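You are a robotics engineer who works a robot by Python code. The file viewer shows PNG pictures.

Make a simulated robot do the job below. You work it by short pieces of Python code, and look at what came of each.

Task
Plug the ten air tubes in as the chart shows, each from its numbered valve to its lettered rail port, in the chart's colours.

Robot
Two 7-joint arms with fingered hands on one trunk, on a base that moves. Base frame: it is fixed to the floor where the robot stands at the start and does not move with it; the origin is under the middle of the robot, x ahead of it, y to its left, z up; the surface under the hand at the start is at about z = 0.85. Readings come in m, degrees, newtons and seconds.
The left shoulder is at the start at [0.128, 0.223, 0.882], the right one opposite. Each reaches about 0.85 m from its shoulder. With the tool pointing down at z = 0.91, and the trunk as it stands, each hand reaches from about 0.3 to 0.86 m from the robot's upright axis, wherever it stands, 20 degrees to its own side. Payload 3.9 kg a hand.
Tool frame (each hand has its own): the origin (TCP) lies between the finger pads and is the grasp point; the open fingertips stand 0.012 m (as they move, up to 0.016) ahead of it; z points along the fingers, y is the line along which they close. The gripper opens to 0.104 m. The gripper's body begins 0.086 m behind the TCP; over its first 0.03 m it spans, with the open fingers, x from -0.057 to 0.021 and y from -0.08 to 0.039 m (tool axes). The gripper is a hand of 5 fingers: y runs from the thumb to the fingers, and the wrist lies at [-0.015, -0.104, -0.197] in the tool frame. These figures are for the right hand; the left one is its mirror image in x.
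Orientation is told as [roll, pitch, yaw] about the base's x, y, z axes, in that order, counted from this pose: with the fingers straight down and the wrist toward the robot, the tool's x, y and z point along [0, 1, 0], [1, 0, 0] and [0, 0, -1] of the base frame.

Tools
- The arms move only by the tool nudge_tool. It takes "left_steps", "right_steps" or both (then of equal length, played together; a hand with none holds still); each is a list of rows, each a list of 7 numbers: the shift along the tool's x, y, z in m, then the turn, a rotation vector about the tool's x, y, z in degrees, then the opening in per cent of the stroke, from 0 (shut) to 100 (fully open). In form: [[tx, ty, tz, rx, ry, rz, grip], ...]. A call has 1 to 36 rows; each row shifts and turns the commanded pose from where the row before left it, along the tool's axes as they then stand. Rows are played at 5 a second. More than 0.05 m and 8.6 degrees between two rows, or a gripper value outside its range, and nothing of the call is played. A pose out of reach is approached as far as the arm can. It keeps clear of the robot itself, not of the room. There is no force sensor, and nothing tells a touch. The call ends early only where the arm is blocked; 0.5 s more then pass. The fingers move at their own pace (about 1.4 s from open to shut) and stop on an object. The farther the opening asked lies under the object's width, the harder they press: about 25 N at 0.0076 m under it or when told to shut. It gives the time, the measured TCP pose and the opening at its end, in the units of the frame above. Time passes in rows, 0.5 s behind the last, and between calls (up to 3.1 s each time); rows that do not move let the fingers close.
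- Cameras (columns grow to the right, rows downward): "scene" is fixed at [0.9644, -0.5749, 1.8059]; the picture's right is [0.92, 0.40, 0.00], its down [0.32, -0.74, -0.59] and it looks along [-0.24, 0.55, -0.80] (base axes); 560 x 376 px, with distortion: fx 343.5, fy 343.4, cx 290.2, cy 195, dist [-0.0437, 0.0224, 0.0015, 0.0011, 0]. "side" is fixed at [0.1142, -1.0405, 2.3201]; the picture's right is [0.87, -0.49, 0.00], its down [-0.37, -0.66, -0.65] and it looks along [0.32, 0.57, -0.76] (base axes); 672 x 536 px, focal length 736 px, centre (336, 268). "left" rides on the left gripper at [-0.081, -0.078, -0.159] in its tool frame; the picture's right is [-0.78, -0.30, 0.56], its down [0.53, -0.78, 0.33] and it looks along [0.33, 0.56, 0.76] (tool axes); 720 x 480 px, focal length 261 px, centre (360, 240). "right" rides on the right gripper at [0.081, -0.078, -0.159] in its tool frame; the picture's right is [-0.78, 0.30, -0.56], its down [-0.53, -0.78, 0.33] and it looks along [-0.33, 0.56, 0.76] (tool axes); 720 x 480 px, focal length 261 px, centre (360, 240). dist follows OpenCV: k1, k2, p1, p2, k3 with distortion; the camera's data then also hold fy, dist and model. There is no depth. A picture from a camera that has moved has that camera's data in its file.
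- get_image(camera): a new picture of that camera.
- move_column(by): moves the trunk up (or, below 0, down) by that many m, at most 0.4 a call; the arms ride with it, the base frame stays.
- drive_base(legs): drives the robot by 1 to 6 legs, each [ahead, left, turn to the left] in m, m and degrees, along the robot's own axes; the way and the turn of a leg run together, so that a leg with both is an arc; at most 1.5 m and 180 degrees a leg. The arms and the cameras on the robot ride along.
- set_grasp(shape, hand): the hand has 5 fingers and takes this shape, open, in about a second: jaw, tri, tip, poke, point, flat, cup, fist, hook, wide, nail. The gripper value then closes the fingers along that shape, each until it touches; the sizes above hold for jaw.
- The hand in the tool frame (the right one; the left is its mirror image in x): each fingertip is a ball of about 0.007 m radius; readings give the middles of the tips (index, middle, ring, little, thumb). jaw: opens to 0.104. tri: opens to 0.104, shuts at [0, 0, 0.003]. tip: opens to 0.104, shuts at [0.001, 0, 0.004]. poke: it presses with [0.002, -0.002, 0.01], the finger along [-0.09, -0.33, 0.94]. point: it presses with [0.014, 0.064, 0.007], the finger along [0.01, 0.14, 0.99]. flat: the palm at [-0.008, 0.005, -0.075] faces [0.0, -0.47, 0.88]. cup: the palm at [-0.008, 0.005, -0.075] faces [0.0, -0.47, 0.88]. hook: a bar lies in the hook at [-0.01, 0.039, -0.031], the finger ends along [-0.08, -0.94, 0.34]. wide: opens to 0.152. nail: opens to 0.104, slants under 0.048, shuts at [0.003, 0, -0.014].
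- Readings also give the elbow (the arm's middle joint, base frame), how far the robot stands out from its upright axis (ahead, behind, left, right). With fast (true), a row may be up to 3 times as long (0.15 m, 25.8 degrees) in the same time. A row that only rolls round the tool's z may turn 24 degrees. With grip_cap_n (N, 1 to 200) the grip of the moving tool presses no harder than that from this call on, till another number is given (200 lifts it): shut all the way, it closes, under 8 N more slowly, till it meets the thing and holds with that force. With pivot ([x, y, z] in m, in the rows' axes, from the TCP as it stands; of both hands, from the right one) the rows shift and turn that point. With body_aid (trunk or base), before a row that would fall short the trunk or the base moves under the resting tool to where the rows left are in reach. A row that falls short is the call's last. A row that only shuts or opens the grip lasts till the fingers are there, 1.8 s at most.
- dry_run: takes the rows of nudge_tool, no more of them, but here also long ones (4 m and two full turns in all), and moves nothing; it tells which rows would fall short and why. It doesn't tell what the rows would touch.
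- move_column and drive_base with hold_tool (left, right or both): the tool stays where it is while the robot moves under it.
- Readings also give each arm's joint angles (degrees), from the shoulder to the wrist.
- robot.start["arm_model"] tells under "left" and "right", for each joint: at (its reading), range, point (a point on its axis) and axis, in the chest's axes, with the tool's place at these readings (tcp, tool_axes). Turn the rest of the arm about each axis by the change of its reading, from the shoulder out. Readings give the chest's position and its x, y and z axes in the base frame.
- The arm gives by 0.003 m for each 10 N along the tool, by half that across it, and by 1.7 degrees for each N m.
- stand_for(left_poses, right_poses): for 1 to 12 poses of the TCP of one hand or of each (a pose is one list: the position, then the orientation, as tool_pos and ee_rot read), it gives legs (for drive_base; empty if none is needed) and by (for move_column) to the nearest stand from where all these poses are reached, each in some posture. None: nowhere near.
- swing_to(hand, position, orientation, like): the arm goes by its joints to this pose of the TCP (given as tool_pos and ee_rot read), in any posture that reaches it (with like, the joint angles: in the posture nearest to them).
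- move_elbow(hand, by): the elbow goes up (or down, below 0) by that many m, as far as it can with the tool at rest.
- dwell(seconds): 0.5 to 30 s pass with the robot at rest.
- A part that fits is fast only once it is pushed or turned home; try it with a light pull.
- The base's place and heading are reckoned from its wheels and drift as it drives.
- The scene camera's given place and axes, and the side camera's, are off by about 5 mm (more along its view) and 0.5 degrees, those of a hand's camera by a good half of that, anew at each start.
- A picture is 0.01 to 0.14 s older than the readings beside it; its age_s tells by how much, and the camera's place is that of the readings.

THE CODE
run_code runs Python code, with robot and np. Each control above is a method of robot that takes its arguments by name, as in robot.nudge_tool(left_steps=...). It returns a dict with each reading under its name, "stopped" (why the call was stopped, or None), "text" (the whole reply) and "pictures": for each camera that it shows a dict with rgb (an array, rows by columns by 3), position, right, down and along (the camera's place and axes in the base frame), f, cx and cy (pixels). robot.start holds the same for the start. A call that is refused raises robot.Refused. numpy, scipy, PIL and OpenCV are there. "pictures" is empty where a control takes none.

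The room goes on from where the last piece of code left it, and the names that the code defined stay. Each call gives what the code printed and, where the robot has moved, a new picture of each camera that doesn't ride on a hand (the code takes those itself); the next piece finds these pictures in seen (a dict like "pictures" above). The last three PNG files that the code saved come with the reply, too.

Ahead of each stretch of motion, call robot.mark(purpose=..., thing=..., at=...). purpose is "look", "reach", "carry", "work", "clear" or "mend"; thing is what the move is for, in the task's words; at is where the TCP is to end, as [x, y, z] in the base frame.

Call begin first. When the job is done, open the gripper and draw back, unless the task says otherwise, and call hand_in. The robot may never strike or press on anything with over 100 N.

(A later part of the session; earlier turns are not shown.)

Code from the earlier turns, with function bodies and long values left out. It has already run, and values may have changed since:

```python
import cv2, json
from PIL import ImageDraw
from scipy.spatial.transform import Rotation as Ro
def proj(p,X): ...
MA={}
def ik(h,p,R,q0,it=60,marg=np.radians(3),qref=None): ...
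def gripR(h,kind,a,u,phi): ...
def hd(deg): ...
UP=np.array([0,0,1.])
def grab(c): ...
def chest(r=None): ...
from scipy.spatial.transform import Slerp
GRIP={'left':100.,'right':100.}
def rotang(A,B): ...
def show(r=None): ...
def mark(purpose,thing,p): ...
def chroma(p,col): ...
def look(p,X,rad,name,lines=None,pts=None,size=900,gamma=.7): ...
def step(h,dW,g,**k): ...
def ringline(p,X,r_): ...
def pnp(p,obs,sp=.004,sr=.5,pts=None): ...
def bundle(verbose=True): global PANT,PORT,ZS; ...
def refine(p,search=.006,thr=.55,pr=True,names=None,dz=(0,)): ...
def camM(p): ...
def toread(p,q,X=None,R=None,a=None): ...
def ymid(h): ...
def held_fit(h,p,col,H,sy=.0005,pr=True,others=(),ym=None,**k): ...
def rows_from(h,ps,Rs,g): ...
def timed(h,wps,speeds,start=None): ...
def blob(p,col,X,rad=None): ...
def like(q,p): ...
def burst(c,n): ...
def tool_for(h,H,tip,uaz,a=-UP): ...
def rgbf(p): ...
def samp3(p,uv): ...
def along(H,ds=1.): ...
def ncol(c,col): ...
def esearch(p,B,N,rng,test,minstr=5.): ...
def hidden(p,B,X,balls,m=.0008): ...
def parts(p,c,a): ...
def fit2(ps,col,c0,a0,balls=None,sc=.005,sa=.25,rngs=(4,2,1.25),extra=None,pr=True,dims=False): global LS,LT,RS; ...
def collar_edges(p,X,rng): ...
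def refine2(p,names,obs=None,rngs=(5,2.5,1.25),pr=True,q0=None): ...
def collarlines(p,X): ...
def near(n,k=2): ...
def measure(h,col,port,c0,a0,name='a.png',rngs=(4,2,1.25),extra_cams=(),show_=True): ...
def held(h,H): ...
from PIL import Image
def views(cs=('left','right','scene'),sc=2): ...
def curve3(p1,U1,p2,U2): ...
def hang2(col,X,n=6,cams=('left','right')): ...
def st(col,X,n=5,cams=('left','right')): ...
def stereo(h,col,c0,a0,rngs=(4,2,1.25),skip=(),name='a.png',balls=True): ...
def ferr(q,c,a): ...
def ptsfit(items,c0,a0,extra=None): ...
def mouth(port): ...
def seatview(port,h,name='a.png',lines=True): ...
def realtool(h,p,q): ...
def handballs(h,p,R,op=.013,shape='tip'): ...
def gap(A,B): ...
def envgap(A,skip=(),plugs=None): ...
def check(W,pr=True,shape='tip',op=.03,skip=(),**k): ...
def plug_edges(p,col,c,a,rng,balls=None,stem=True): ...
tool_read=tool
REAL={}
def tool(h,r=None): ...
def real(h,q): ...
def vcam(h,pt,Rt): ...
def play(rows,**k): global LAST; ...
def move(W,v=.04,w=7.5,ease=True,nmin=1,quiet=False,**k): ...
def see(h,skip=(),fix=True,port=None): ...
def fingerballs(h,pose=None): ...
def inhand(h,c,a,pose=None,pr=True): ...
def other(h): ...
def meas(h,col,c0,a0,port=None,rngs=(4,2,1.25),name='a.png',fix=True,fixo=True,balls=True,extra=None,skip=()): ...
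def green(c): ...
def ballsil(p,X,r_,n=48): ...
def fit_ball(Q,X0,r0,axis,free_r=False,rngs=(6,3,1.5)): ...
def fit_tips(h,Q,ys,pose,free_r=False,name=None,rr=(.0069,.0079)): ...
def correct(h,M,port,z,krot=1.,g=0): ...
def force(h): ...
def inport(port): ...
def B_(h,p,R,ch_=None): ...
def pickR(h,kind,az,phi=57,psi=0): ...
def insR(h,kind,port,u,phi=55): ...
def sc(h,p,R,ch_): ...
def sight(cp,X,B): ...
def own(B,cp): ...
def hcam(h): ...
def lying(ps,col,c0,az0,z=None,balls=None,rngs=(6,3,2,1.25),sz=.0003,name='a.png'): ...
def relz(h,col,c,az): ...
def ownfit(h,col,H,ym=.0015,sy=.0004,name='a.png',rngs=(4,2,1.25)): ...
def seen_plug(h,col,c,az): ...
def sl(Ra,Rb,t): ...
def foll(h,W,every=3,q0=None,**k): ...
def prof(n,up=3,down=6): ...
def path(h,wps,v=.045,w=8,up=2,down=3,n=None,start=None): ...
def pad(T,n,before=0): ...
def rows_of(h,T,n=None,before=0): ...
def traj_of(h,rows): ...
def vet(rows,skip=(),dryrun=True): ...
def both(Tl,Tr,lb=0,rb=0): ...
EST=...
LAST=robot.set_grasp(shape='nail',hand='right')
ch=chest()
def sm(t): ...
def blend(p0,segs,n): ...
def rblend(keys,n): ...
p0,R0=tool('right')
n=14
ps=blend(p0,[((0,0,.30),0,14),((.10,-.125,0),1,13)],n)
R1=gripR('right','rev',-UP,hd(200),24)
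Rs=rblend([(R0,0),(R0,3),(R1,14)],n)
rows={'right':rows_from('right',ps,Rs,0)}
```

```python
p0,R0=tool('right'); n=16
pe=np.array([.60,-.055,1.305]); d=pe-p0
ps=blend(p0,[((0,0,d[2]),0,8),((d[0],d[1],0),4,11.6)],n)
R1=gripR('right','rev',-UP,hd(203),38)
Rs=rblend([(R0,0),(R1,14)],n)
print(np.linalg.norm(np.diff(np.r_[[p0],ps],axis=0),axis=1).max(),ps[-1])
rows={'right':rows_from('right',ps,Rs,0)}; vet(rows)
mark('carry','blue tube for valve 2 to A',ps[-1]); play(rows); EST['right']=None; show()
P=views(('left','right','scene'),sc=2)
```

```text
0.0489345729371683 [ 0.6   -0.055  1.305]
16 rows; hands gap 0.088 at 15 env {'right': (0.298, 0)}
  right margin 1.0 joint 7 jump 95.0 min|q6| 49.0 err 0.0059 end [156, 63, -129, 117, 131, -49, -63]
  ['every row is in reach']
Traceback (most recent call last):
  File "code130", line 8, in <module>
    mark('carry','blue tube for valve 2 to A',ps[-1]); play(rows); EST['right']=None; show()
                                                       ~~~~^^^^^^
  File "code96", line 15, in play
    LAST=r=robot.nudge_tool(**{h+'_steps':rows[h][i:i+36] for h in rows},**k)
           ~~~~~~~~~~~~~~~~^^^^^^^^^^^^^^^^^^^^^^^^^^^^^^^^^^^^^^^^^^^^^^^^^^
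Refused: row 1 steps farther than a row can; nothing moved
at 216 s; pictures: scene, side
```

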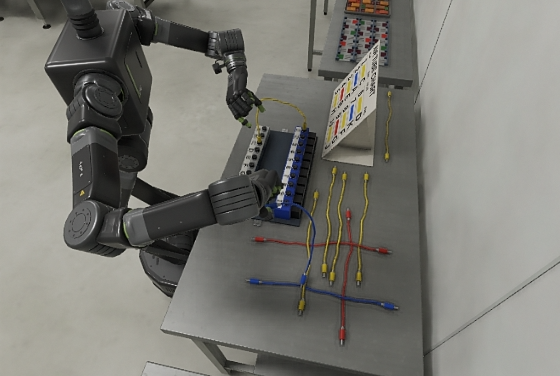

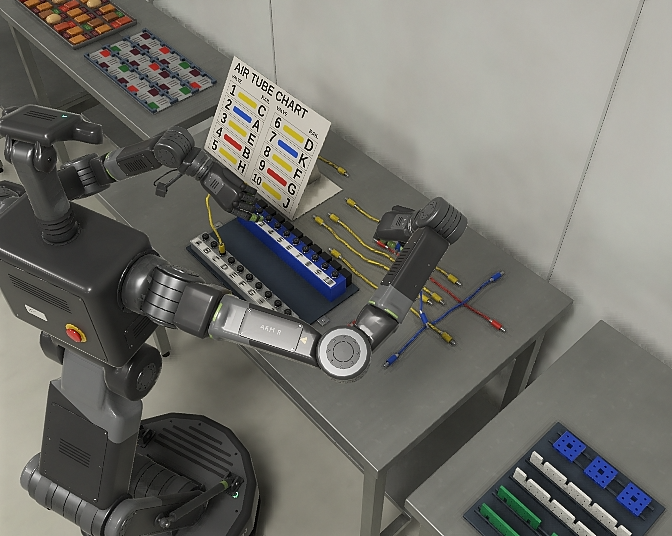

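```python
import dis,types
def gl(code):
    s={i.argval for i in dis.get_instructions(code) if i.opname=='LOAD_GLOBAL'}
    for c_ in code.co_consts:
        if isinstance(c_,types.CodeType): s|=gl(c_)
    return s
use={}
for k,v in list(globals().items()):
    if isinstance(v,types.FunctionType):
        for g_ in gl(v.__code__):
            if g_ in globals() and not callable(globals()[g_]) and not isinstance(globals()[g_],types.ModuleType): use.setdefault(g_,[]).append(k)
for k,v in sorted(use.items()): print(k,v[:8])
```

```text
BOX ['envgap']
CAL ['camW', 'bundle']
CH0 ['chestT']
CHI ['best']
CHR ['chestT']
CLO ['best']
DT ['pk', 'ins']
EST ['tool', 'play', 'see', 'force']
Es ['f', 'f2']
FREE ['bundle']
G ['ins']
GP ['inhand', 'insR']
GRIP ['dense', 'play', 'rows_of', 'vet']
HC ['collar_edges', 'refine2', 'collarlines']
LAST ['leg_to', 'chest', 'show', 'tips', 'tipobs', 'follow', 'ymid', 'fingerballs']
LF ['ptsfit']
LS ['outline', 'edgepts', 'fit_lying', 'fit_plug', 'parts', 'plug_edges', 'ferr', 'ptsfit']
LT ['outline', 'parts']
MA ['fk', 'ik', 'best', 'foll', 'vet']
MOUNT ['vcam', 'real']
O ['add', 'res']
ODO ['camW', 'bundle', 'chest', 'toB', 'rpyB', 'show', 'tool_read']
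P ['unpack']
PANT ['bundle']
PIV ['odoRt']
PORT ['portobs', 'pnp', 'refine', 'refine2', 'measure', 'correct', 'mouth', 'seatview']
Q ['f']
R0 ['rpy2R', 'R2rpy']
RAIL ['ports_from', 'bundle', 'portobs', 'near', 'measure', 'stereo', 'seatview', 'see']
RC ['collar_edges', 'refine2', 'collarlines']
REAL ['inhand', 'fingerballs', 'see', 'meas', 'force']
RF ['parts', 'plug_edges', 'ferr']
RS ['outline', 'edgepts', 'fit_lying', 'fit_plug', 'parts']
RST ['parts']
RT ['toT', 'frT', 'pose', 'chest', 'rpyB', 'tipobs', 'tool_read']
STAND ['cam', 'grab', 'chest', 'toB', 'rpyB', 'show', 'track', 'recam']
TH ['leg_to']
TIP ['tool_for', 'measure', 'correct', 'meas']
TIPOBS ['bundle', 'tipobs']
UP ['pk', 'ins', 'odoRt', 'rolled', 'refine', 'collar_edges', 'refine2', 'collarlines']
USED ['measure', 'stereo', 'seatview', 'envgap', 'see']
VAL ['ports_from', 'bundle', 'portobs', 'near', 'measure', 'stereo', 'seatview', 'see']
VIEWS ['addview', 'bundle']
ZS ['bundle', 'fit_lying', 'lying']
a ['f', 'f2']
c ['f', 'f2']
cams ['unpack', 'res', 'bundle']
ch ['B_']
free ['unpack', 'res']
pL ['f2']
pR ['f2']
robot ['pic', 'dry', 'play', 'mark', 'track', 'burst', 'vet']
at 216 s; pictures: none, as the robot has not moved
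```

```python
RREF=np.array([[0,1,0],[1,0,0],[0,0,-1.]]); R0=RREF.copy()
def rpy2R(e): return Ro.from_euler('xyz',e,degrees=True).as_matrix()@RREF
def R2rpy(R): return Ro.from_matrix(R@RREF.T).as_euler('xyz',degrees=True)
print('left check',rotang(tool_read('left')[1],EST['left'][1]))
def vet(rows,skip=(),dryrun=True,hg=.01,eg=.002):
    n=len(next(iter(rows.values()))); Tj={h:traj_of(h,rows[h]) for h in rows}; ch_=chest(); G=[]; ok=True
    for i in range(n):
        B={h:handballs(h,*((Tj[h][0][i],Tj[h][1][i]) if h in Tj else tool(h)),max(.013,(rows[h][i][6] if h in rows else GRIP[h])*.00104)) for h in('left','right')}
        G.append([gap(B['left'],B['right'])]+[envgap(B[h],skip) for h in rows])
    G=np.array(G); print(n,'rows; hands gap',G[:,0].min().round(3),'at',G[:,0].argmin(),'env',{h:(G[:,k+1].min().round(3).item(),int(G[:,k+1].argmin())) for k,h in enumerate(rows)})
    ok&=G[:,0].min()>hg and G[:,1:].min()>eg
    for h in rows:
        q=np.radians(LAST[h+'_joint angles']); qs=[q]; er=0
        for p,R in zip(*Tj[h]): q,e=ik(h,ch_[1].T@(p-ch_[0]),ch_[1].T@R,q,marg=np.radians(1)); qs.append(q); er=max(er,e)
        qs=np.degrees(qs); m=MA[h]; mg=np.minimum(qs-np.degrees(m['lo']),np.degrees(m['hi'])-qs); A=np.array(rows[h]); jp=np.abs(np.diff(qs,axis=0)).max()
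        dm,rm=np.linalg.norm(A[:,:3],axis=1).max(),np.linalg.norm(A[:,3:6],axis=1).max()
        print(' ',h,'margin',mg.min().round(),'joint',int(mg.min(0).argmin())+1,'jump',jp.round(),'min|q6|',np.abs(qs[:,5]).min().round(),'err',round(er,4),'end',qs[-1].round().astype(int).tolist(),'row max',dm.round(3),rm.round(1))
        ok&=er<.002 and jp<28 and dm<.0499 and rm<8.59
    if dryrun and ok:
        t=robot.dry_run(**{h+'_steps':rows[h][:36] for h in rows})['text']; L=[l for l in t.split('\n') if 'fingertips' not in l]
        if 'every row is in reach' not in t: print(' ',L); ok=False
    if not ok: print('  NOT OK')
    return bool(ok)
pa,Ra=tool('right'); n=16
pe=np.array([.60,-.055,1.305]); d=pe-pa
ps=blend(pa,[((0,0,d[2]),0,8),((d[0],d[1],0),3.6,12.2)],n)
Rs=rblend([(Ra,0),(gripR('right','rev',-UP,hd(203),38),14)],n)
rows={'right':rows_from('right',ps,Rs,0)}
if vet(rows):
    mark('carry','blue tube for valve 2 to A',ps[-1]); play(rows); EST['right']=None; show()
    PP=views(('left','right','scene'),sc=2)
```

```text
left check 0.14616006821379862
16 rows; hands gap 0.088 at 15 env {'right': (0.292, 0)}
  right margin 5.0 joint 6 jump 8.0 min|q6| 90.0 err 0.0002 end [75, 52, -27, 117, 98, -90, -44] row max 0.047 1.3
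left: p [0.5685 0.0006 1.1252] open 0.0635 q [61.1, 13.1, -56.8, 110.6, 67.8, -66.1, -57.9] elbow [0.336 0.363 1.125]
right: p [ 0.5993 -0.0547  1.307 ] open 0.0 q [77.2, 54.5, -28.6, 116.9, 100.1, -87.6, -43.4] elbow [ 0.509 -0.39   1.244]
t 219.6 stopped None chest z 1.2682
at 220 s; pictures: scene, side, a.png, b.png, c.png
```

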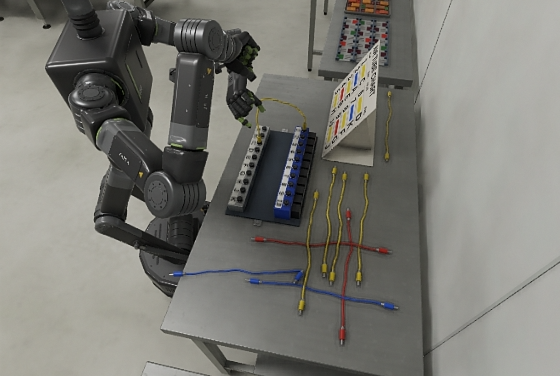

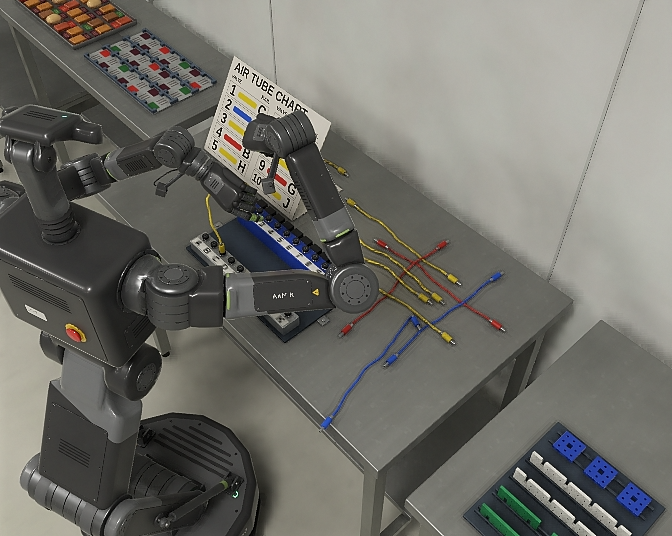

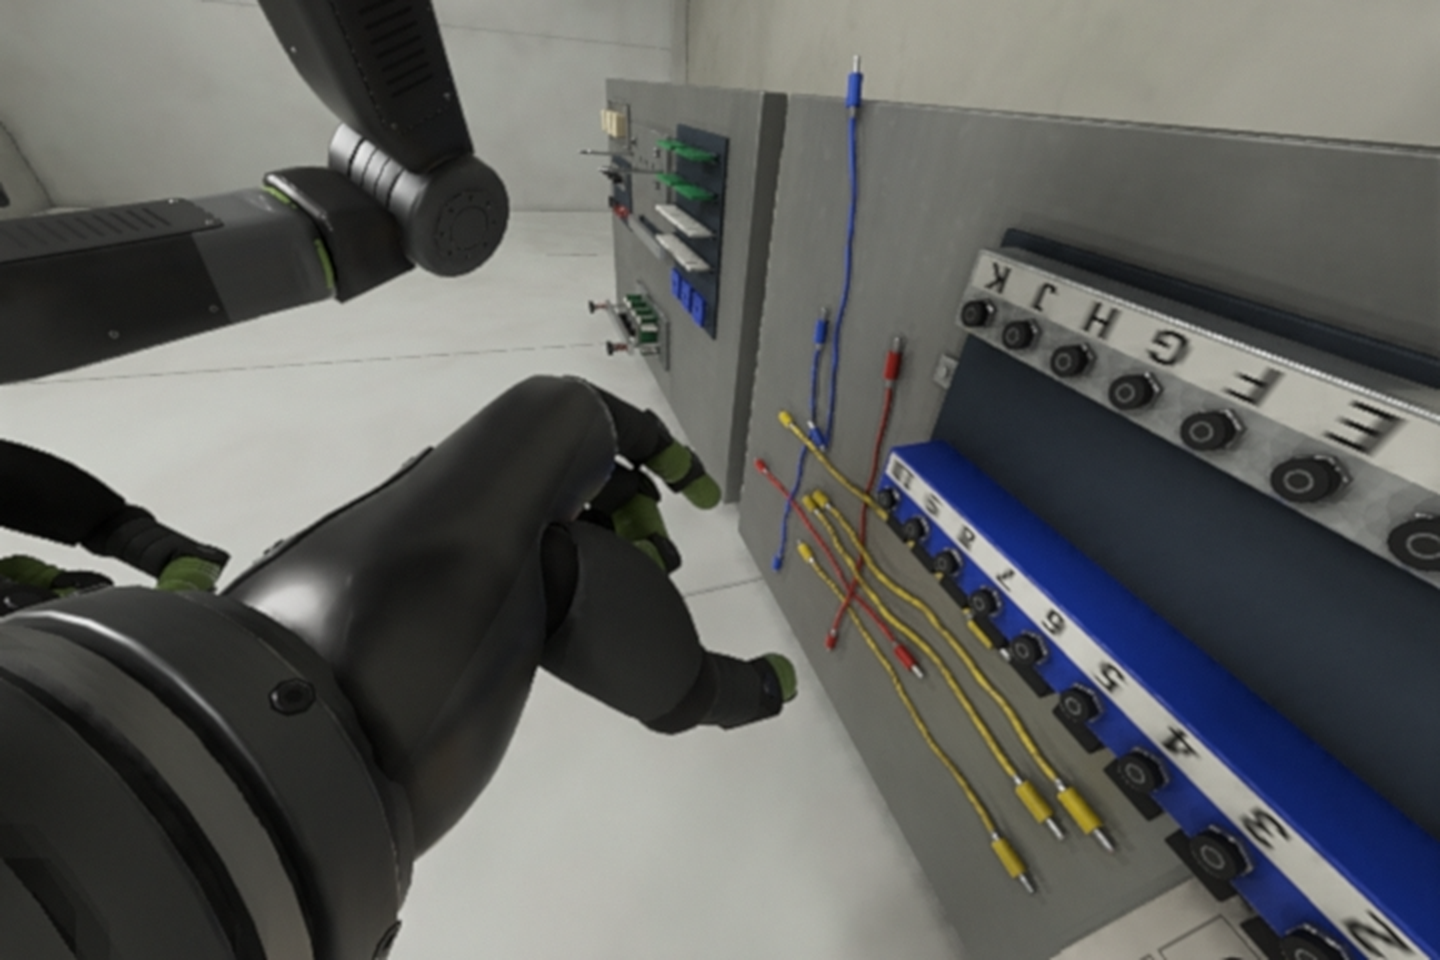

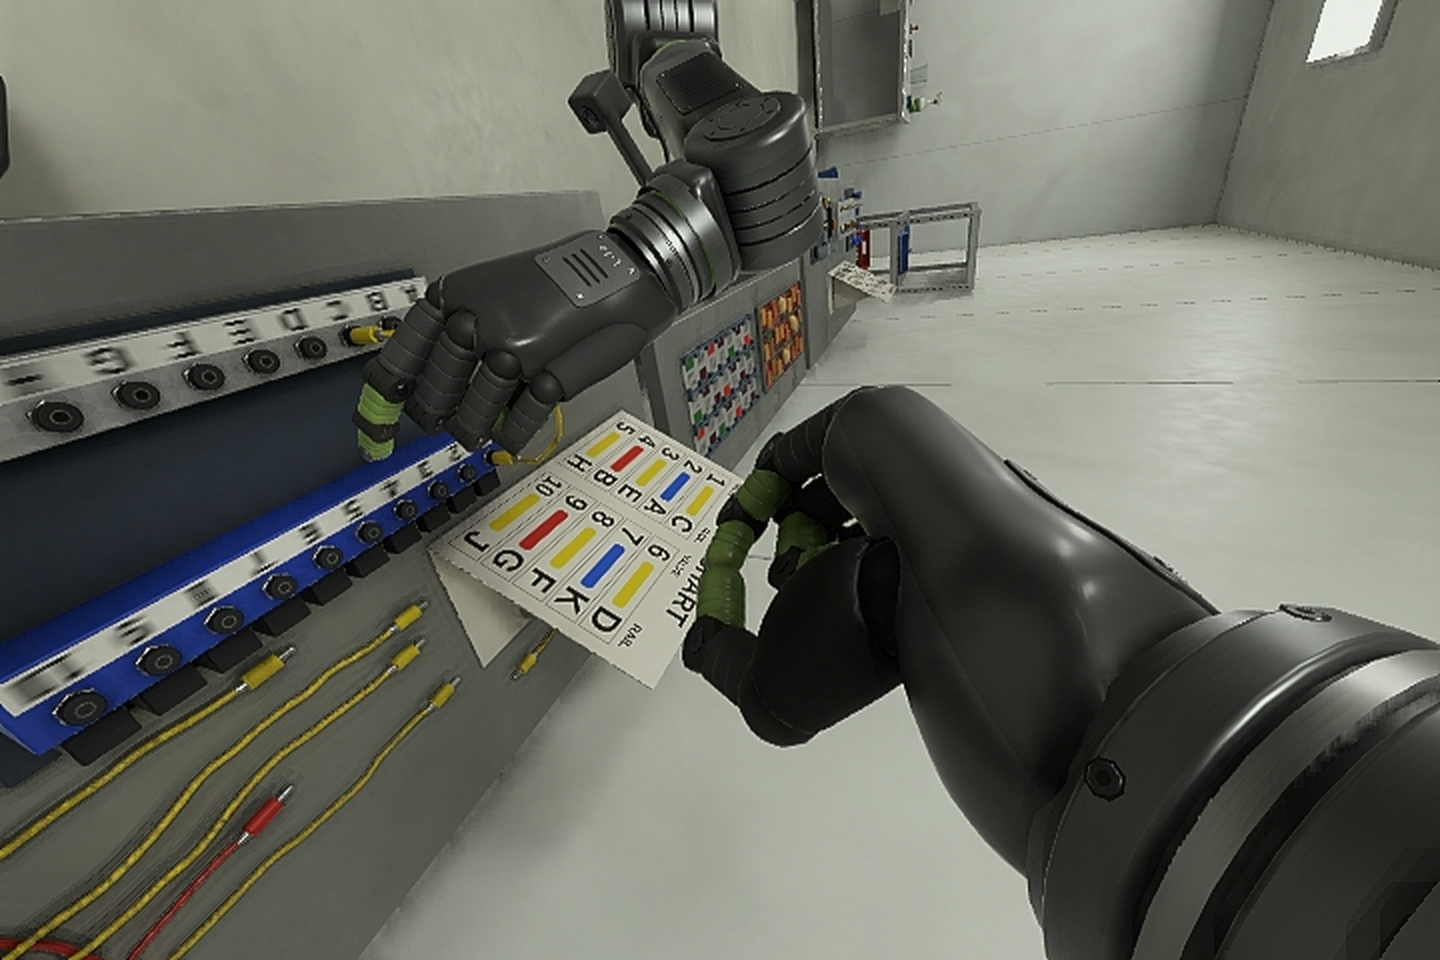

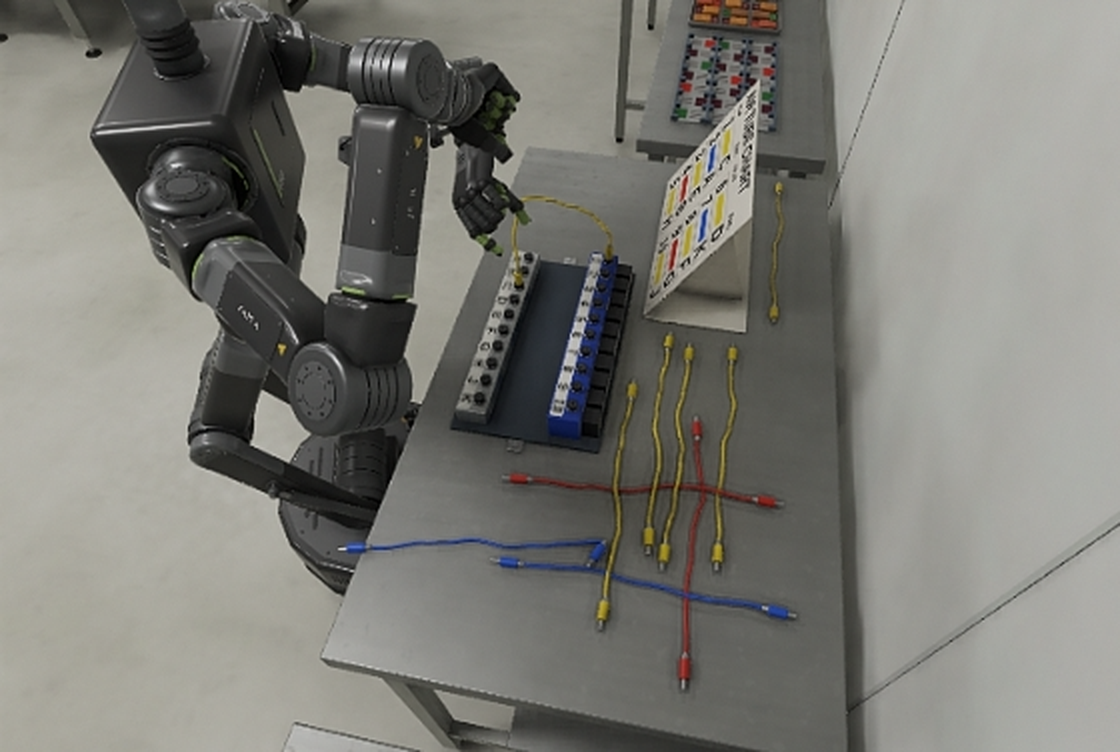

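```python
qs_=grab('scene'); qd_=grab('side'); ql_=see('left',fix=False); print(ql_['n'],ql_['shift'])
def topview(p,x0,x1,y0,y1,z,name=None,s=2000,gamma=.8):
    """picture laid flat: rows run from far (x1) to near (x0), columns from left (y1) to right (y0)"""
    xs=np.arange(x1,x0,-1/s); ys=np.arange(y1,y0,-1/s); X,Y=np.meshgrid(xs,ys,indexing='ij'); uv=proj(p,np.c_[X.ravel(),Y.ravel(),np.full(X.size,z)]).astype(np.float32)-.5
    im=cv2.remap(p['rgb'],uv[:,0].reshape(X.shape),uv[:,1].reshape(X.shape),cv2.INTER_CUBIC); im=Image.fromarray((255*(im/255.)**gamma).astype(np.uint8)); dr=ImageDraw.Draw(im)
    for x in np.arange(np.ceil(x0*20)/20,x1,.05): dr.line([(0,(x1-x)*s),(12,(x1-x)*s)],fill=(0,255,255)); dr.text((14,(x1-x)*s-5),f'{x:.2f}',fill=(0,255,255))
    for y in np.arange(np.ceil(y0*20)/20,y1,.05): dr.line([((y1-y)*s,0),((y1-y)*s,12)],fill=(0,255,255)); dr.text(((y1-y)*s-12,14),f'{y:.2f}',fill=(0,255,255))
    if name: im.save(name)
    return im
import cv2
ims=[topview(p,.37,.85,-.48,-.22,.853) for p in (qs_,qd_,ql_)]
W_=Image.new('RGB',(sum(i.width for i in ims),ims[0].height))
for k,i in enumerate(ims): W_.paste(i,(k*ims[0].width,0))
W_.save('a.png')
```

```text
13 [ 0.306  -0.1722  2.014 ]
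at 220 s; pictures: a.png
```

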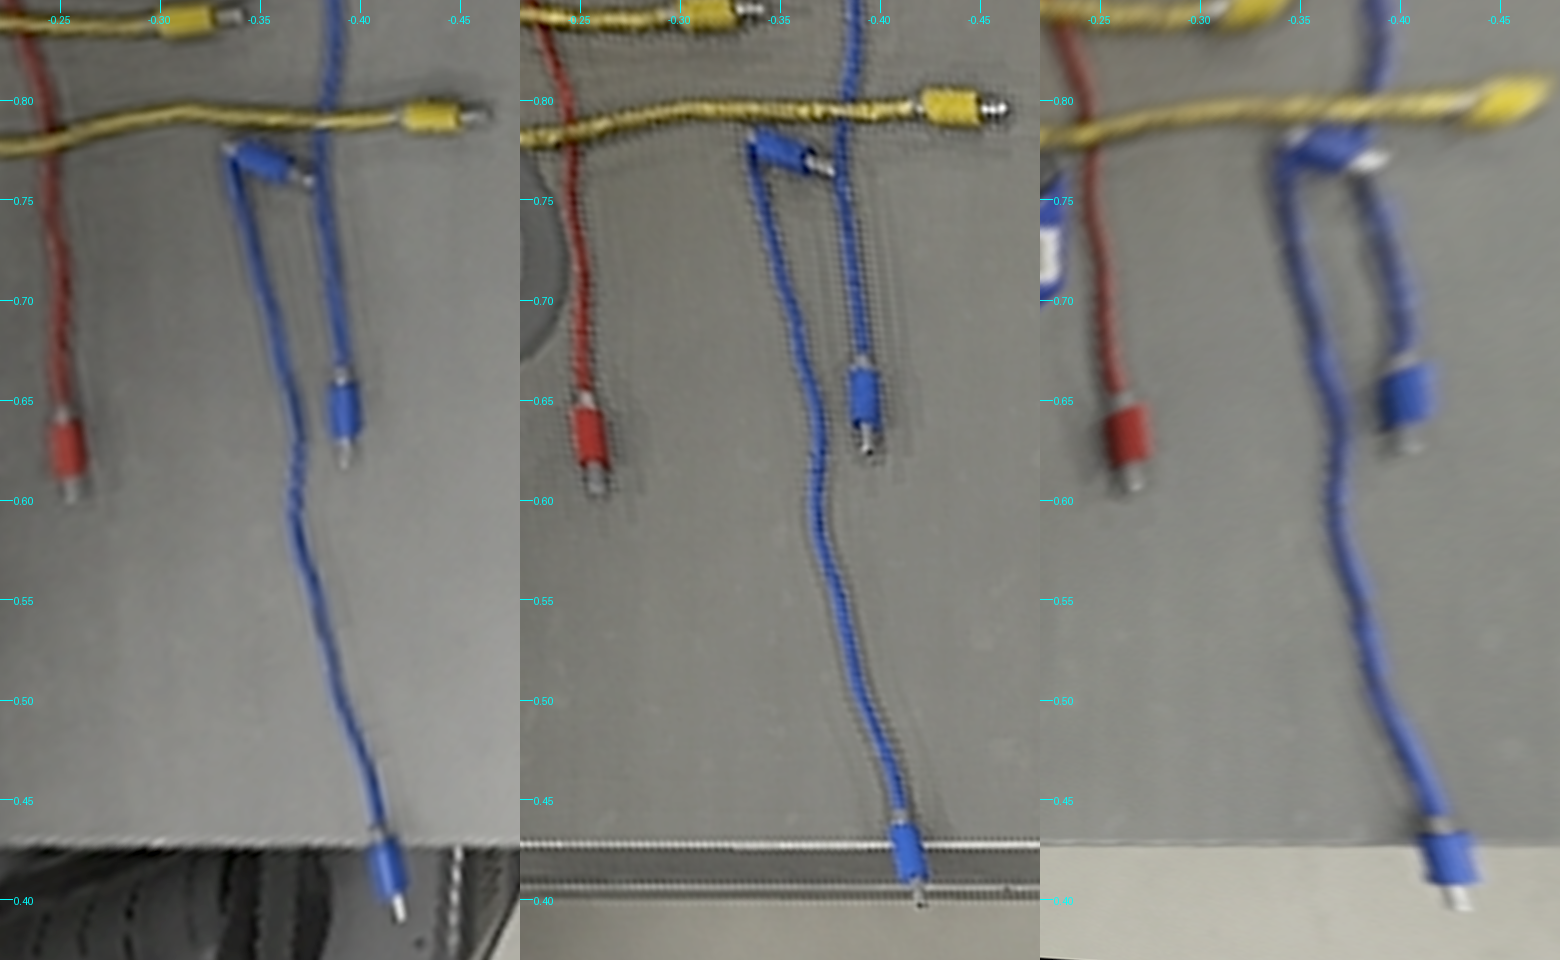

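```python
print('shut tips',np.array(LAST['right_fingertips'])[[0,4]])
RP=gripR('right','rev',-UP,hd(184),0)
pe=np.array([.598,-.368,.872])-RP@np.array([.003,0,0])
T_=path('right',[((.60,-.22,1.2),sl(tool('right')[1],RP,.4),10),((.60,-.35,.97),RP,17),(pe,RP,17)],v=.047,down=4)
rows={'right':rows_from('right',*T_)}
if vet(rows):
    mark('mend','blue tube for valve 2 to A',pe); play(rows); EST['right']=None; show()
    print('tips',np.array(LAST['right_fingertips'])[[0,4]])
    qr_=see('right',fix=False); ql_=see('left',fix=False); print(qr_['n'],qr_['shift'],ql_['n'],ql_['shift'])
    PP=views(('left','right'),sc=2)
```

```text
shut tips [[ 0.0058  0.0031 -0.0148]
 [ 0.0027 -0.0072 -0.016 ]]
15 rows; hands gap 0.088 at 0 env {'right': (0.008, 14)}
  right margin 26.0 joint 5 jump 15.0 min|q6| 60.0 err 0.0001 end [23, 85, -55, 80, 134, -60, -105] row max 0.048 4.4
left: p [0.568  0.0005 1.1253] open 0.0635 q [61.2, 13.2, -56.6, 110.7, 68.1, -66.2, -57.9] elbow [0.337 0.364 1.124]
right: p [ 0.6024 -0.3698  0.8732] open 0.0171 q [26.2, 85.8, -58.9, 80.7, 135.0, -59.3, -105.0] elbow [ 0.368 -0.508  1.235]
t 223.0 stopped None chest z 1.2678
tips [[ 0.0026  0.0155 -0.0141]
 [ 0.0029 -0.0168 -0.0151]]
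6 [ 0.9993 -0.0217  0.4424] 13 [ 0.3039 -0.1767  1.9963]
at 223 s; pictures: scene, side, a.png, b.png
```

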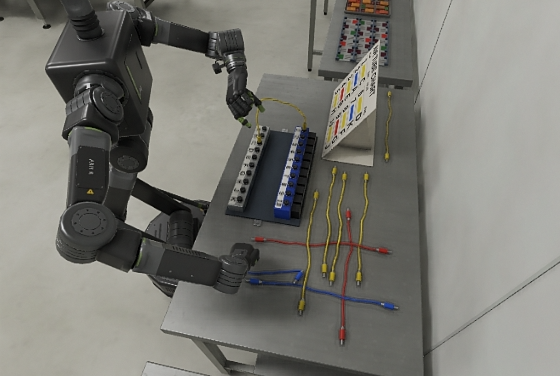

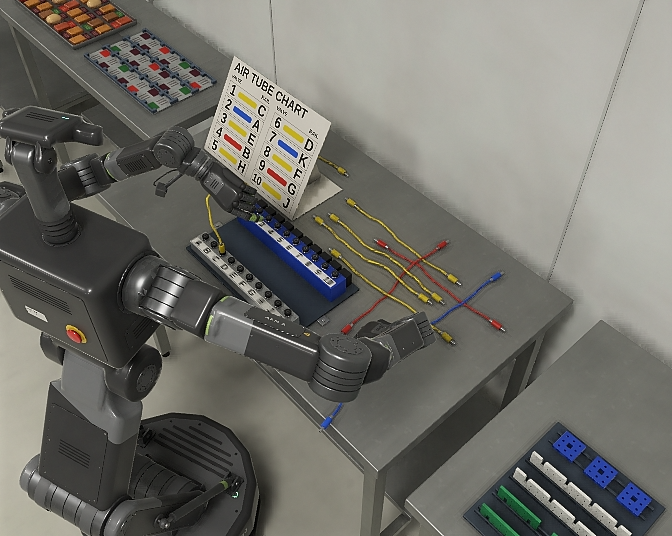

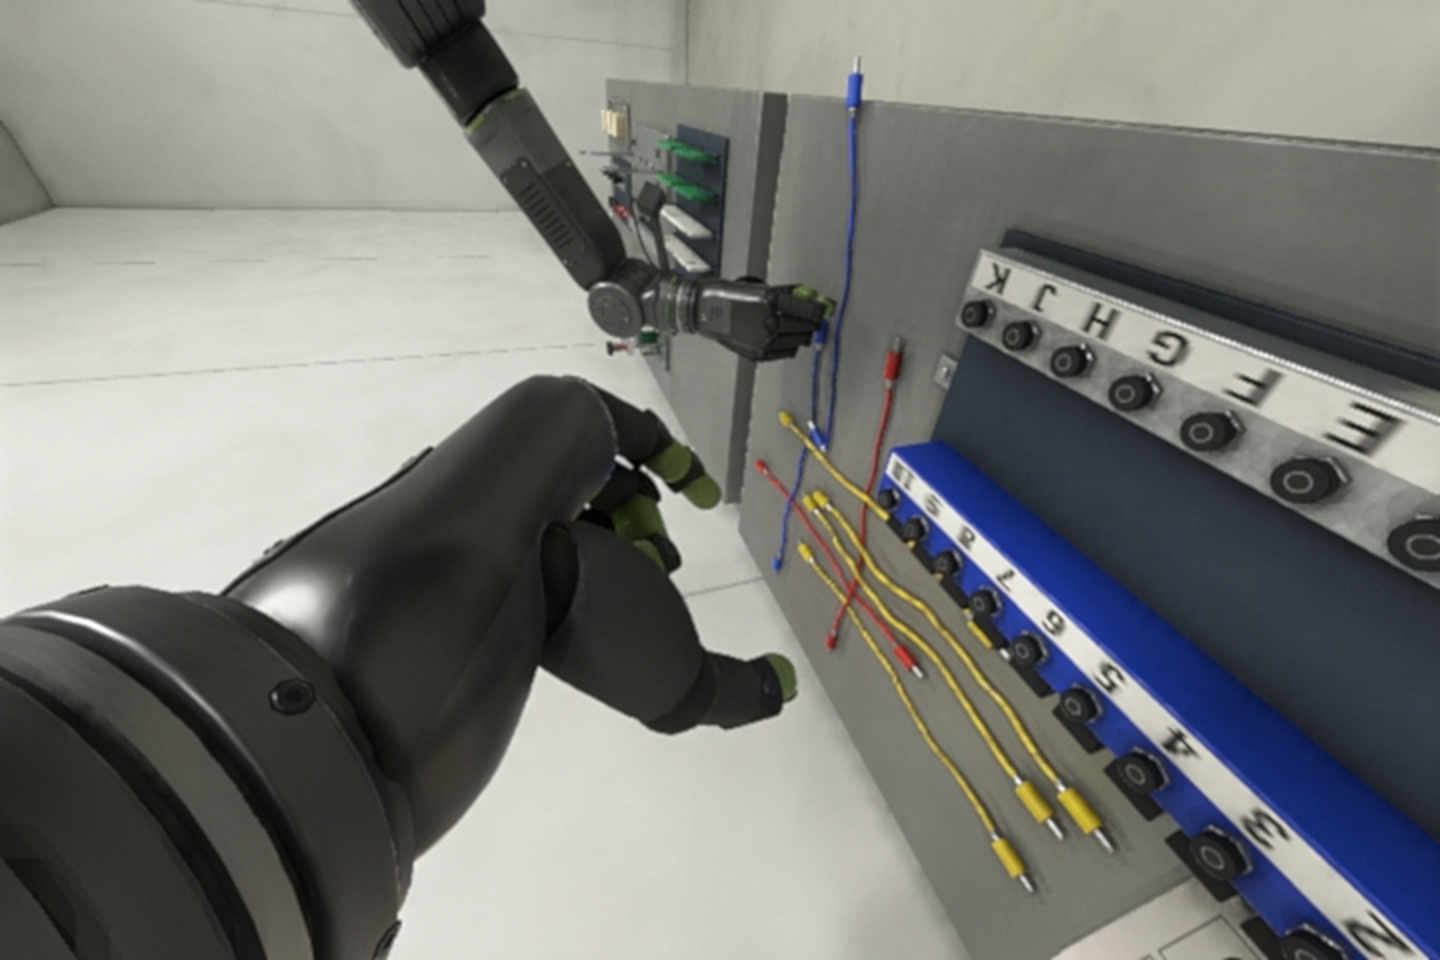

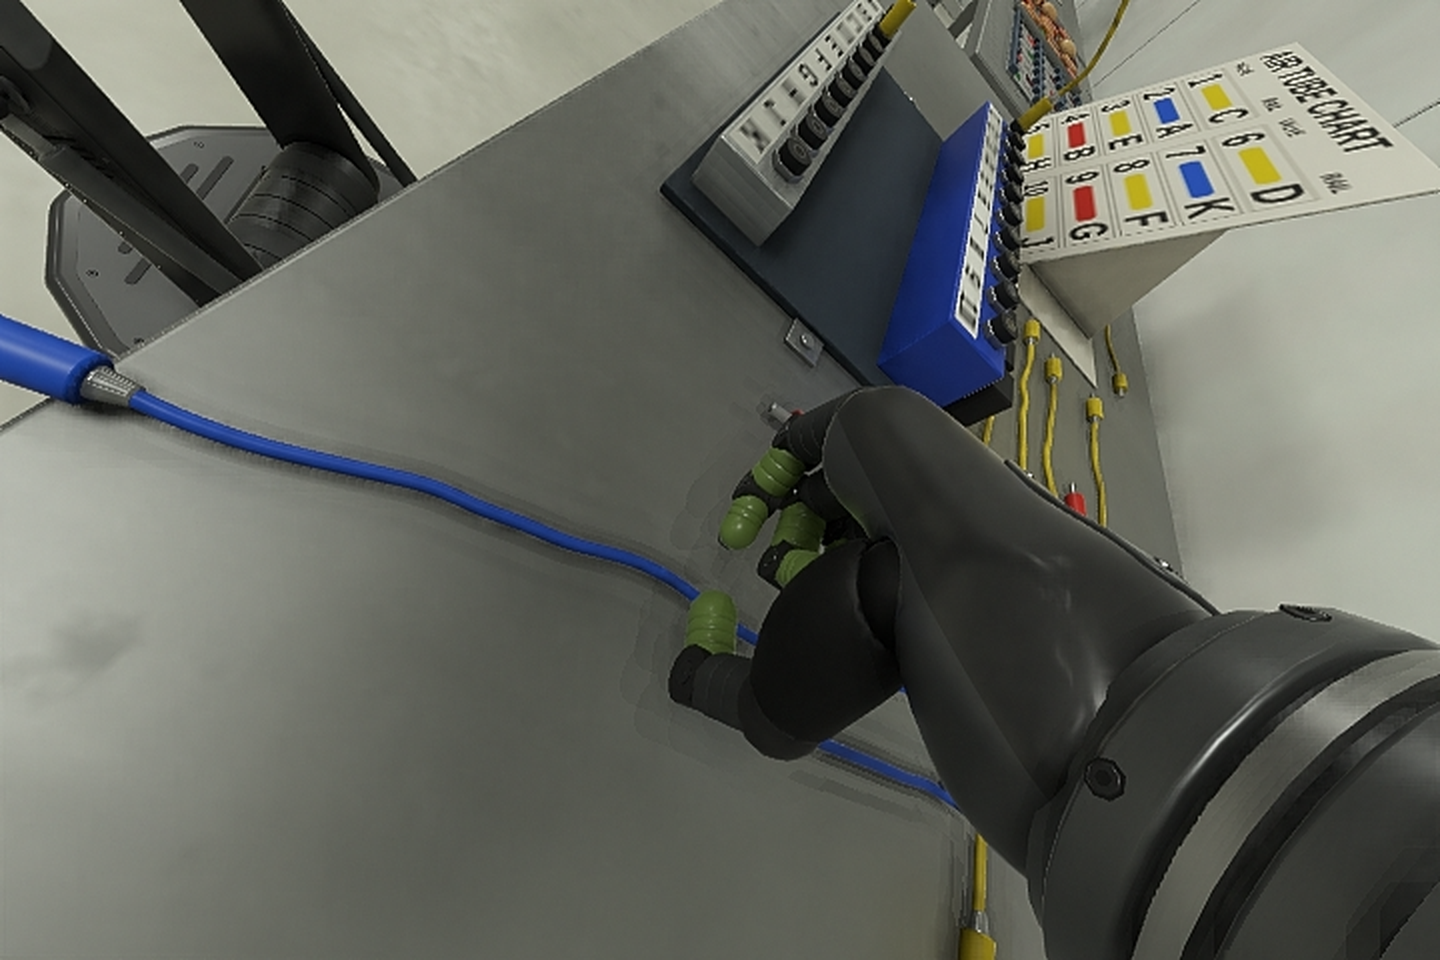

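```python
def hoseline(p,col,c0,az,z,half=.06,wid=.012,n=25):
    """centre line of a lying hose near c0, from one picture"""
    e1=hd(az); e2=hd(az+90); out=[]
    for s in np.linspace(-half,half,n):
        t=np.linspace(-wid,wid,97); X=np.r_[c0[:2],z]+s*e1+np.outer(t,e2); uv=proj(p,X)
        v=cv2.remap(chroma(p,col),(uv[None,:,0]-.5).astype(np.float32),(uv[None,:,1]-.5).astype(np.float32),cv2.INTER_CUBIC)[0]
        if v.max()<25: continue
        w=np.clip(v-.5*v.max(),0,None); out.append((s,(w*t).sum()/w.sum(),(v>.5*v.max()).sum()*(t[1]-t[0])))
    return np.array(out)
for q in (qr_,ql_,grab('scene'),grab('side')):
    L=hoseline(q,'B',np.array([.598,-.368]),0,.8525,half=.04,n=9); print((L*1e3).round(1).tolist())
pt,Rt=REAL['right']; print(pt,Rt.round(3))
a_=look(qr_,pt+Rt@[0,0,-.012],35,None,size=900,gamma=.6); b_=look(ql_,pt+Rt@[0,0,-.012],20,None,size=900,gamma=.6)
W_=Image.new('RGB',(1800,900)); W_.paste(a_,(0,0)); W_.paste(b_,(900,0)); W_.save('a.png')
```

```text
[[-40.0, -10.2, 4.0], [-30.0, -6.6, 4.8], [-20.0, -3.4, 4.8], [-10.0, -1.5, 4.8], [0.0, -0.4, 4.5], [10.0, -0.7, 4.3], [40.0, -2.0, 4.5]]
[[-40.0, -9.6, 6.8], [-30.0, -7.4, 11.0], [-20.0, -4.4, 11.8], [-10.0, -2.1, 11.8], [30.0, -2.9, 12.3]]
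[[30.0, -0.6, 9.0], [40.0, 0.2, 8.8]]
[]
[ 0.6027 -0.37    0.8741] [[-0.997 -0.072  0.001]
 [-0.072  0.997 -0.004]
 [-0.    -0.004 -1.   ]]
at 223 s; pictures: a.png
```

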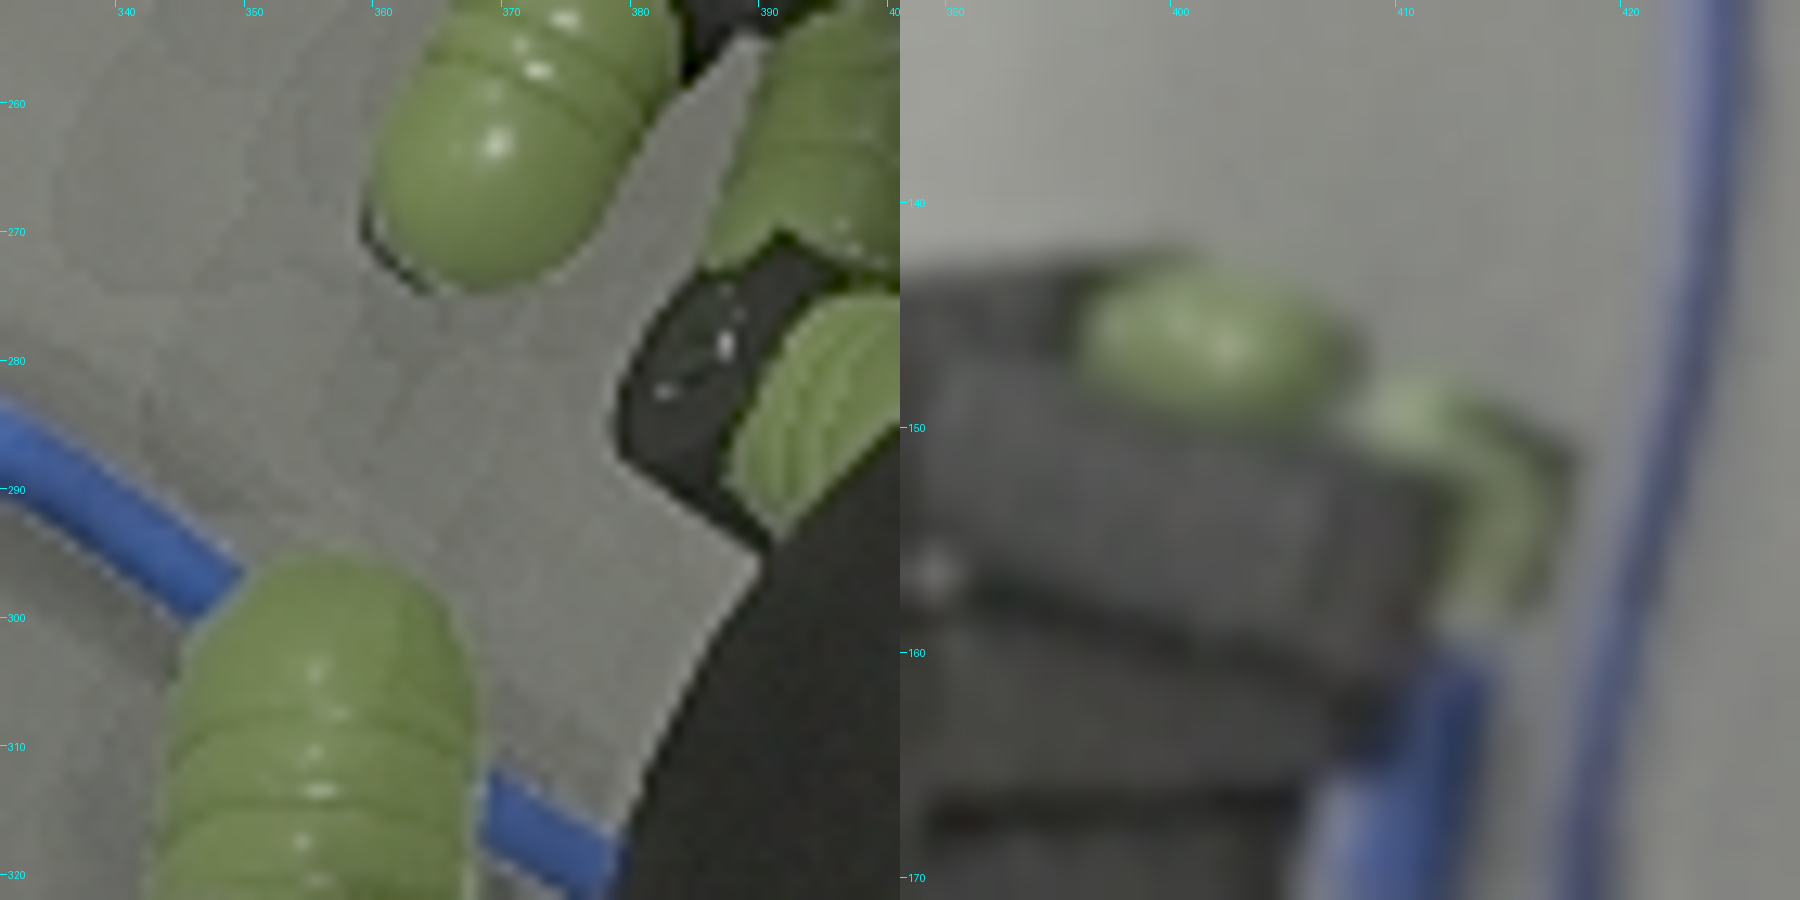

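```python
EST['right']=REAL['right']
mark('mend','blue tube for valve 2 to A',[.6027,-.367,.87])
rows={'right':[step('right',(0,.002,-.011),17),step('right',(0,.001,-.010),17),step('right',(0,0,-.005),17),step('right',(0,0,-.002),17),step('right',(0,0,0),17),step('right',(0,0,0),0)]+[step('right',(0,0,.008),0)]*4}
play(rows,grip_cap_n=5); show(); print(np.array(LAST['right_fingertips'])[[0,4]])
qr_=see('right',fix=False); ql_=see('left',fix=False); pt,Rt=REAL['right']; print(pt)
a_=look(qr_,pt+Rt@[0,0,-.012],60,None,size=900,gamma=.6); b_=look(ql_,pt+Rt@[0,0,-.012],50,None,size=900,gamma=.6)
W_=Image.new('RGB',(1800,900)); W_.paste(a_,(0,0)); W_.paste(b_,(900,0)); W_.save('a.png')
```

```text
left: p [0.568  0.0004 1.1254] open 0.0635 q [61.2, 13.2, -56.6, 110.7, 68.1, -66.2, -57.9] elbow [0.337 0.364 1.124]
right: p [ 0.6022 -0.3676  0.8773] open 0.0 q [25.8, 86.3, -58.0, 81.6, 134.8, -59.2, -104.2] elbow [ 0.368 -0.508  1.239]
t 226.2 stopped None chest z 1.2678
[[ 0.0038  0.0036 -0.0111]
 [ 0.0017 -0.0089 -0.0134]]
[ 0.6024 -0.3662  0.8772]
at 226 s; pictures: scene, side, a.png
```

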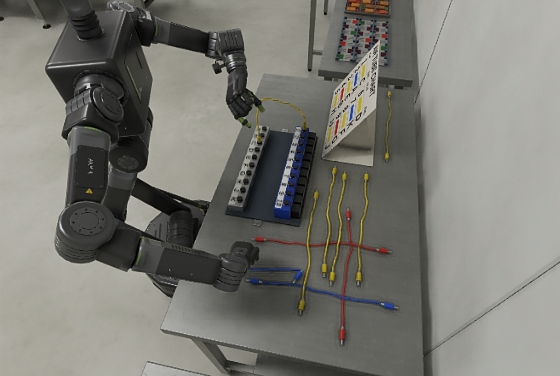

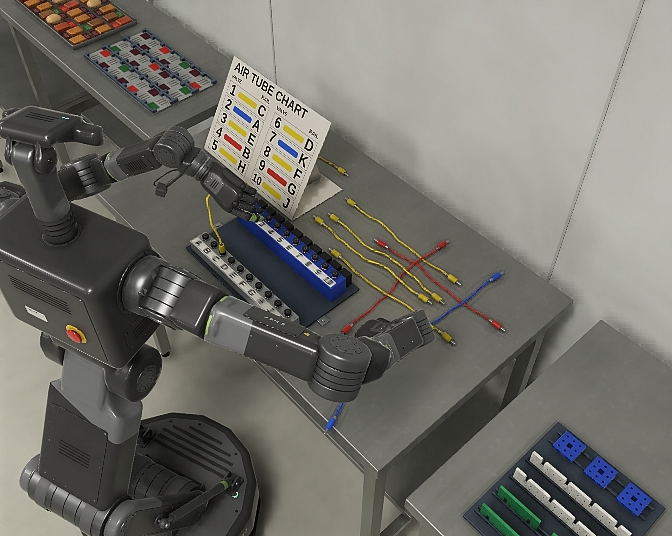

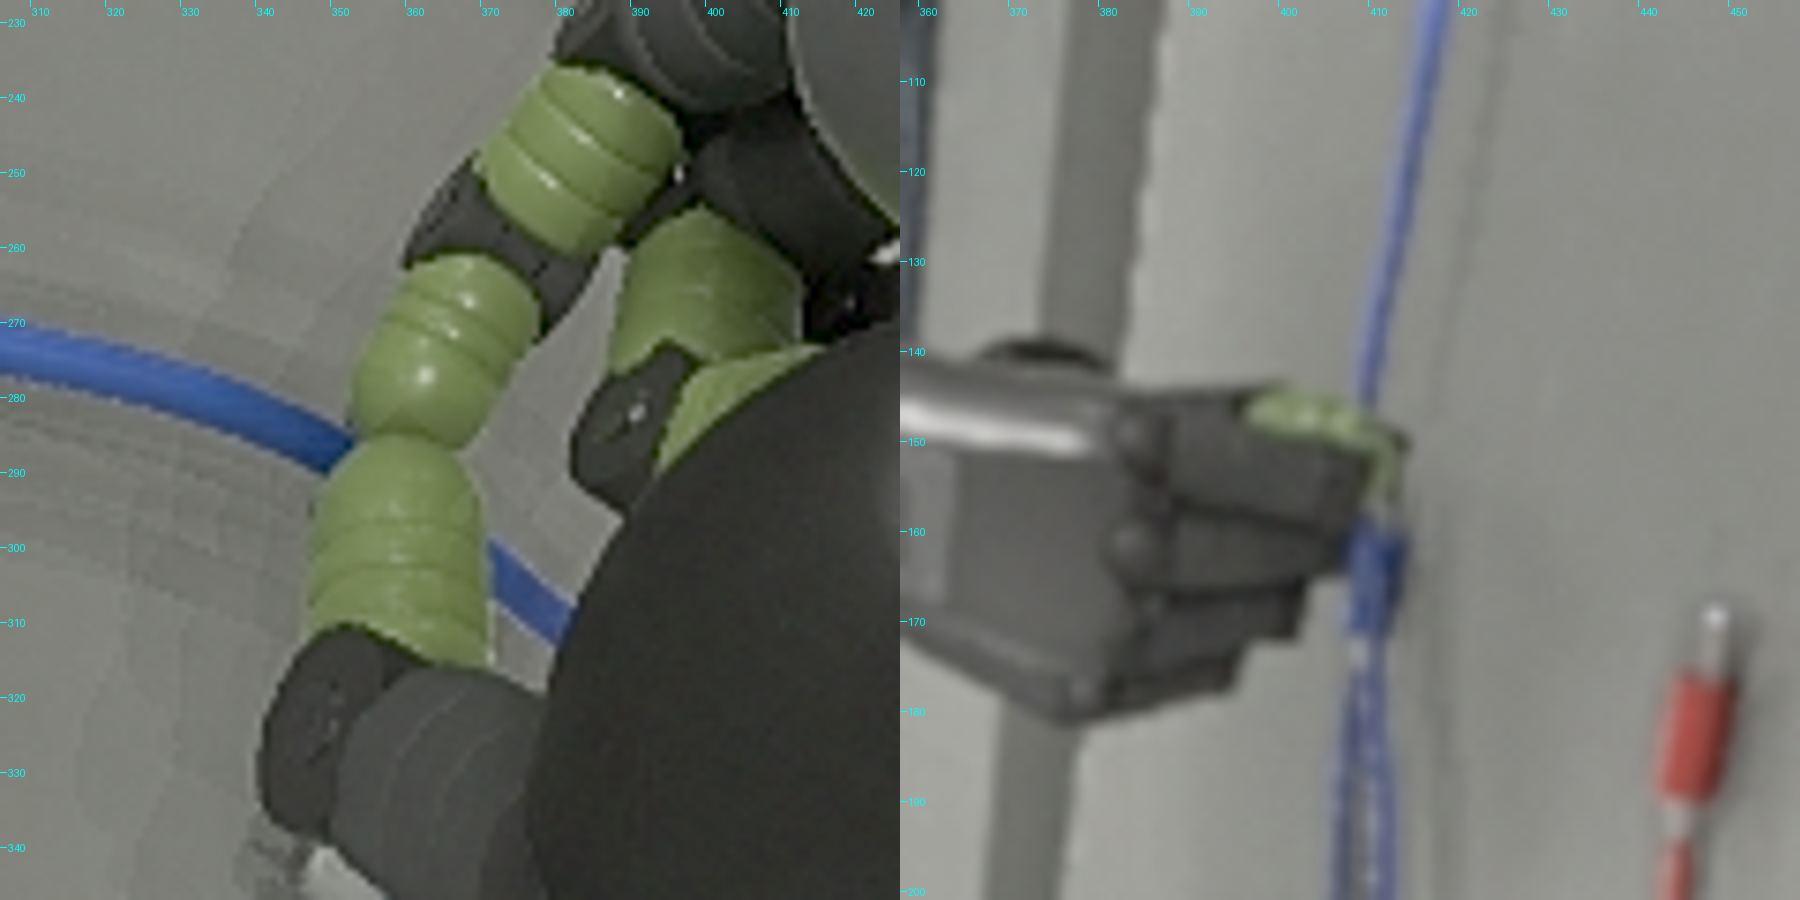

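```python
pa,Ra=tool('right'); pe=pa+[.004,.008,.185]
T_=timed('right',[(pe,Ra,0)],[8,14,20,25,27,26,22,17,12,9,5])
rows={'right':rows_from('right',*T_)}
if vet(rows):
    mark('mend','blue tube for valve 2 to A',pe); play(rows); show(); print(np.array(LAST['right_fingertips'])[[0,4]])
    qr_=see('right',fix=False); ql_=see('left',fix=False); pt,Rt=REAL['right']; print(pt)
    a_=look(qr_,pt+Rt@[0,0,-.012],60,None,size=900,gamma=.6); b_=look(ql_,pt+Rt@[0,0,.06],100,None,size=900,gamma=.6)
    W_=Image.new('RGB',(1800,900)); W_.paste(a_,(0,0)); W_.paste(b_,(900,0)); W_.save('a.png'); Image.fromarray(qr_['rgb']).resize((1440,960),Image.LANCZOS).save('b.png')
```

```text
11 rows; hands gap 0.271 at 10 env {'right': (0.022, 0)}
  right margin 29.0 joint 5 jump 3.0 min|q6| 59.0 err 0.0002 end [36, 98, -45, 92, 133, -77, -86] row max 0.027 0.0
left: p [0.5679 0.0002 1.1254] open 0.0635 q [61.2, 13.2, -56.6, 110.7, 68.1, -66.2, -57.9] elbow [0.337 0.364 1.124]
right: p [ 0.6046 -0.3604  1.0636] open 0.0 q [34.5, 99.7, -44.2, 92.6, 135.0, -75.5, -86.8] elbow [ 0.335 -0.522  1.308]
t 228.9 stopped None chest z 1.2678
[[ 0.0038  0.0036 -0.0111]
 [ 0.0017 -0.0089 -0.0134]]
[ 0.6064 -0.3597  1.063 ]
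at 230 s; pictures: scene, side, a.png, b.png
```

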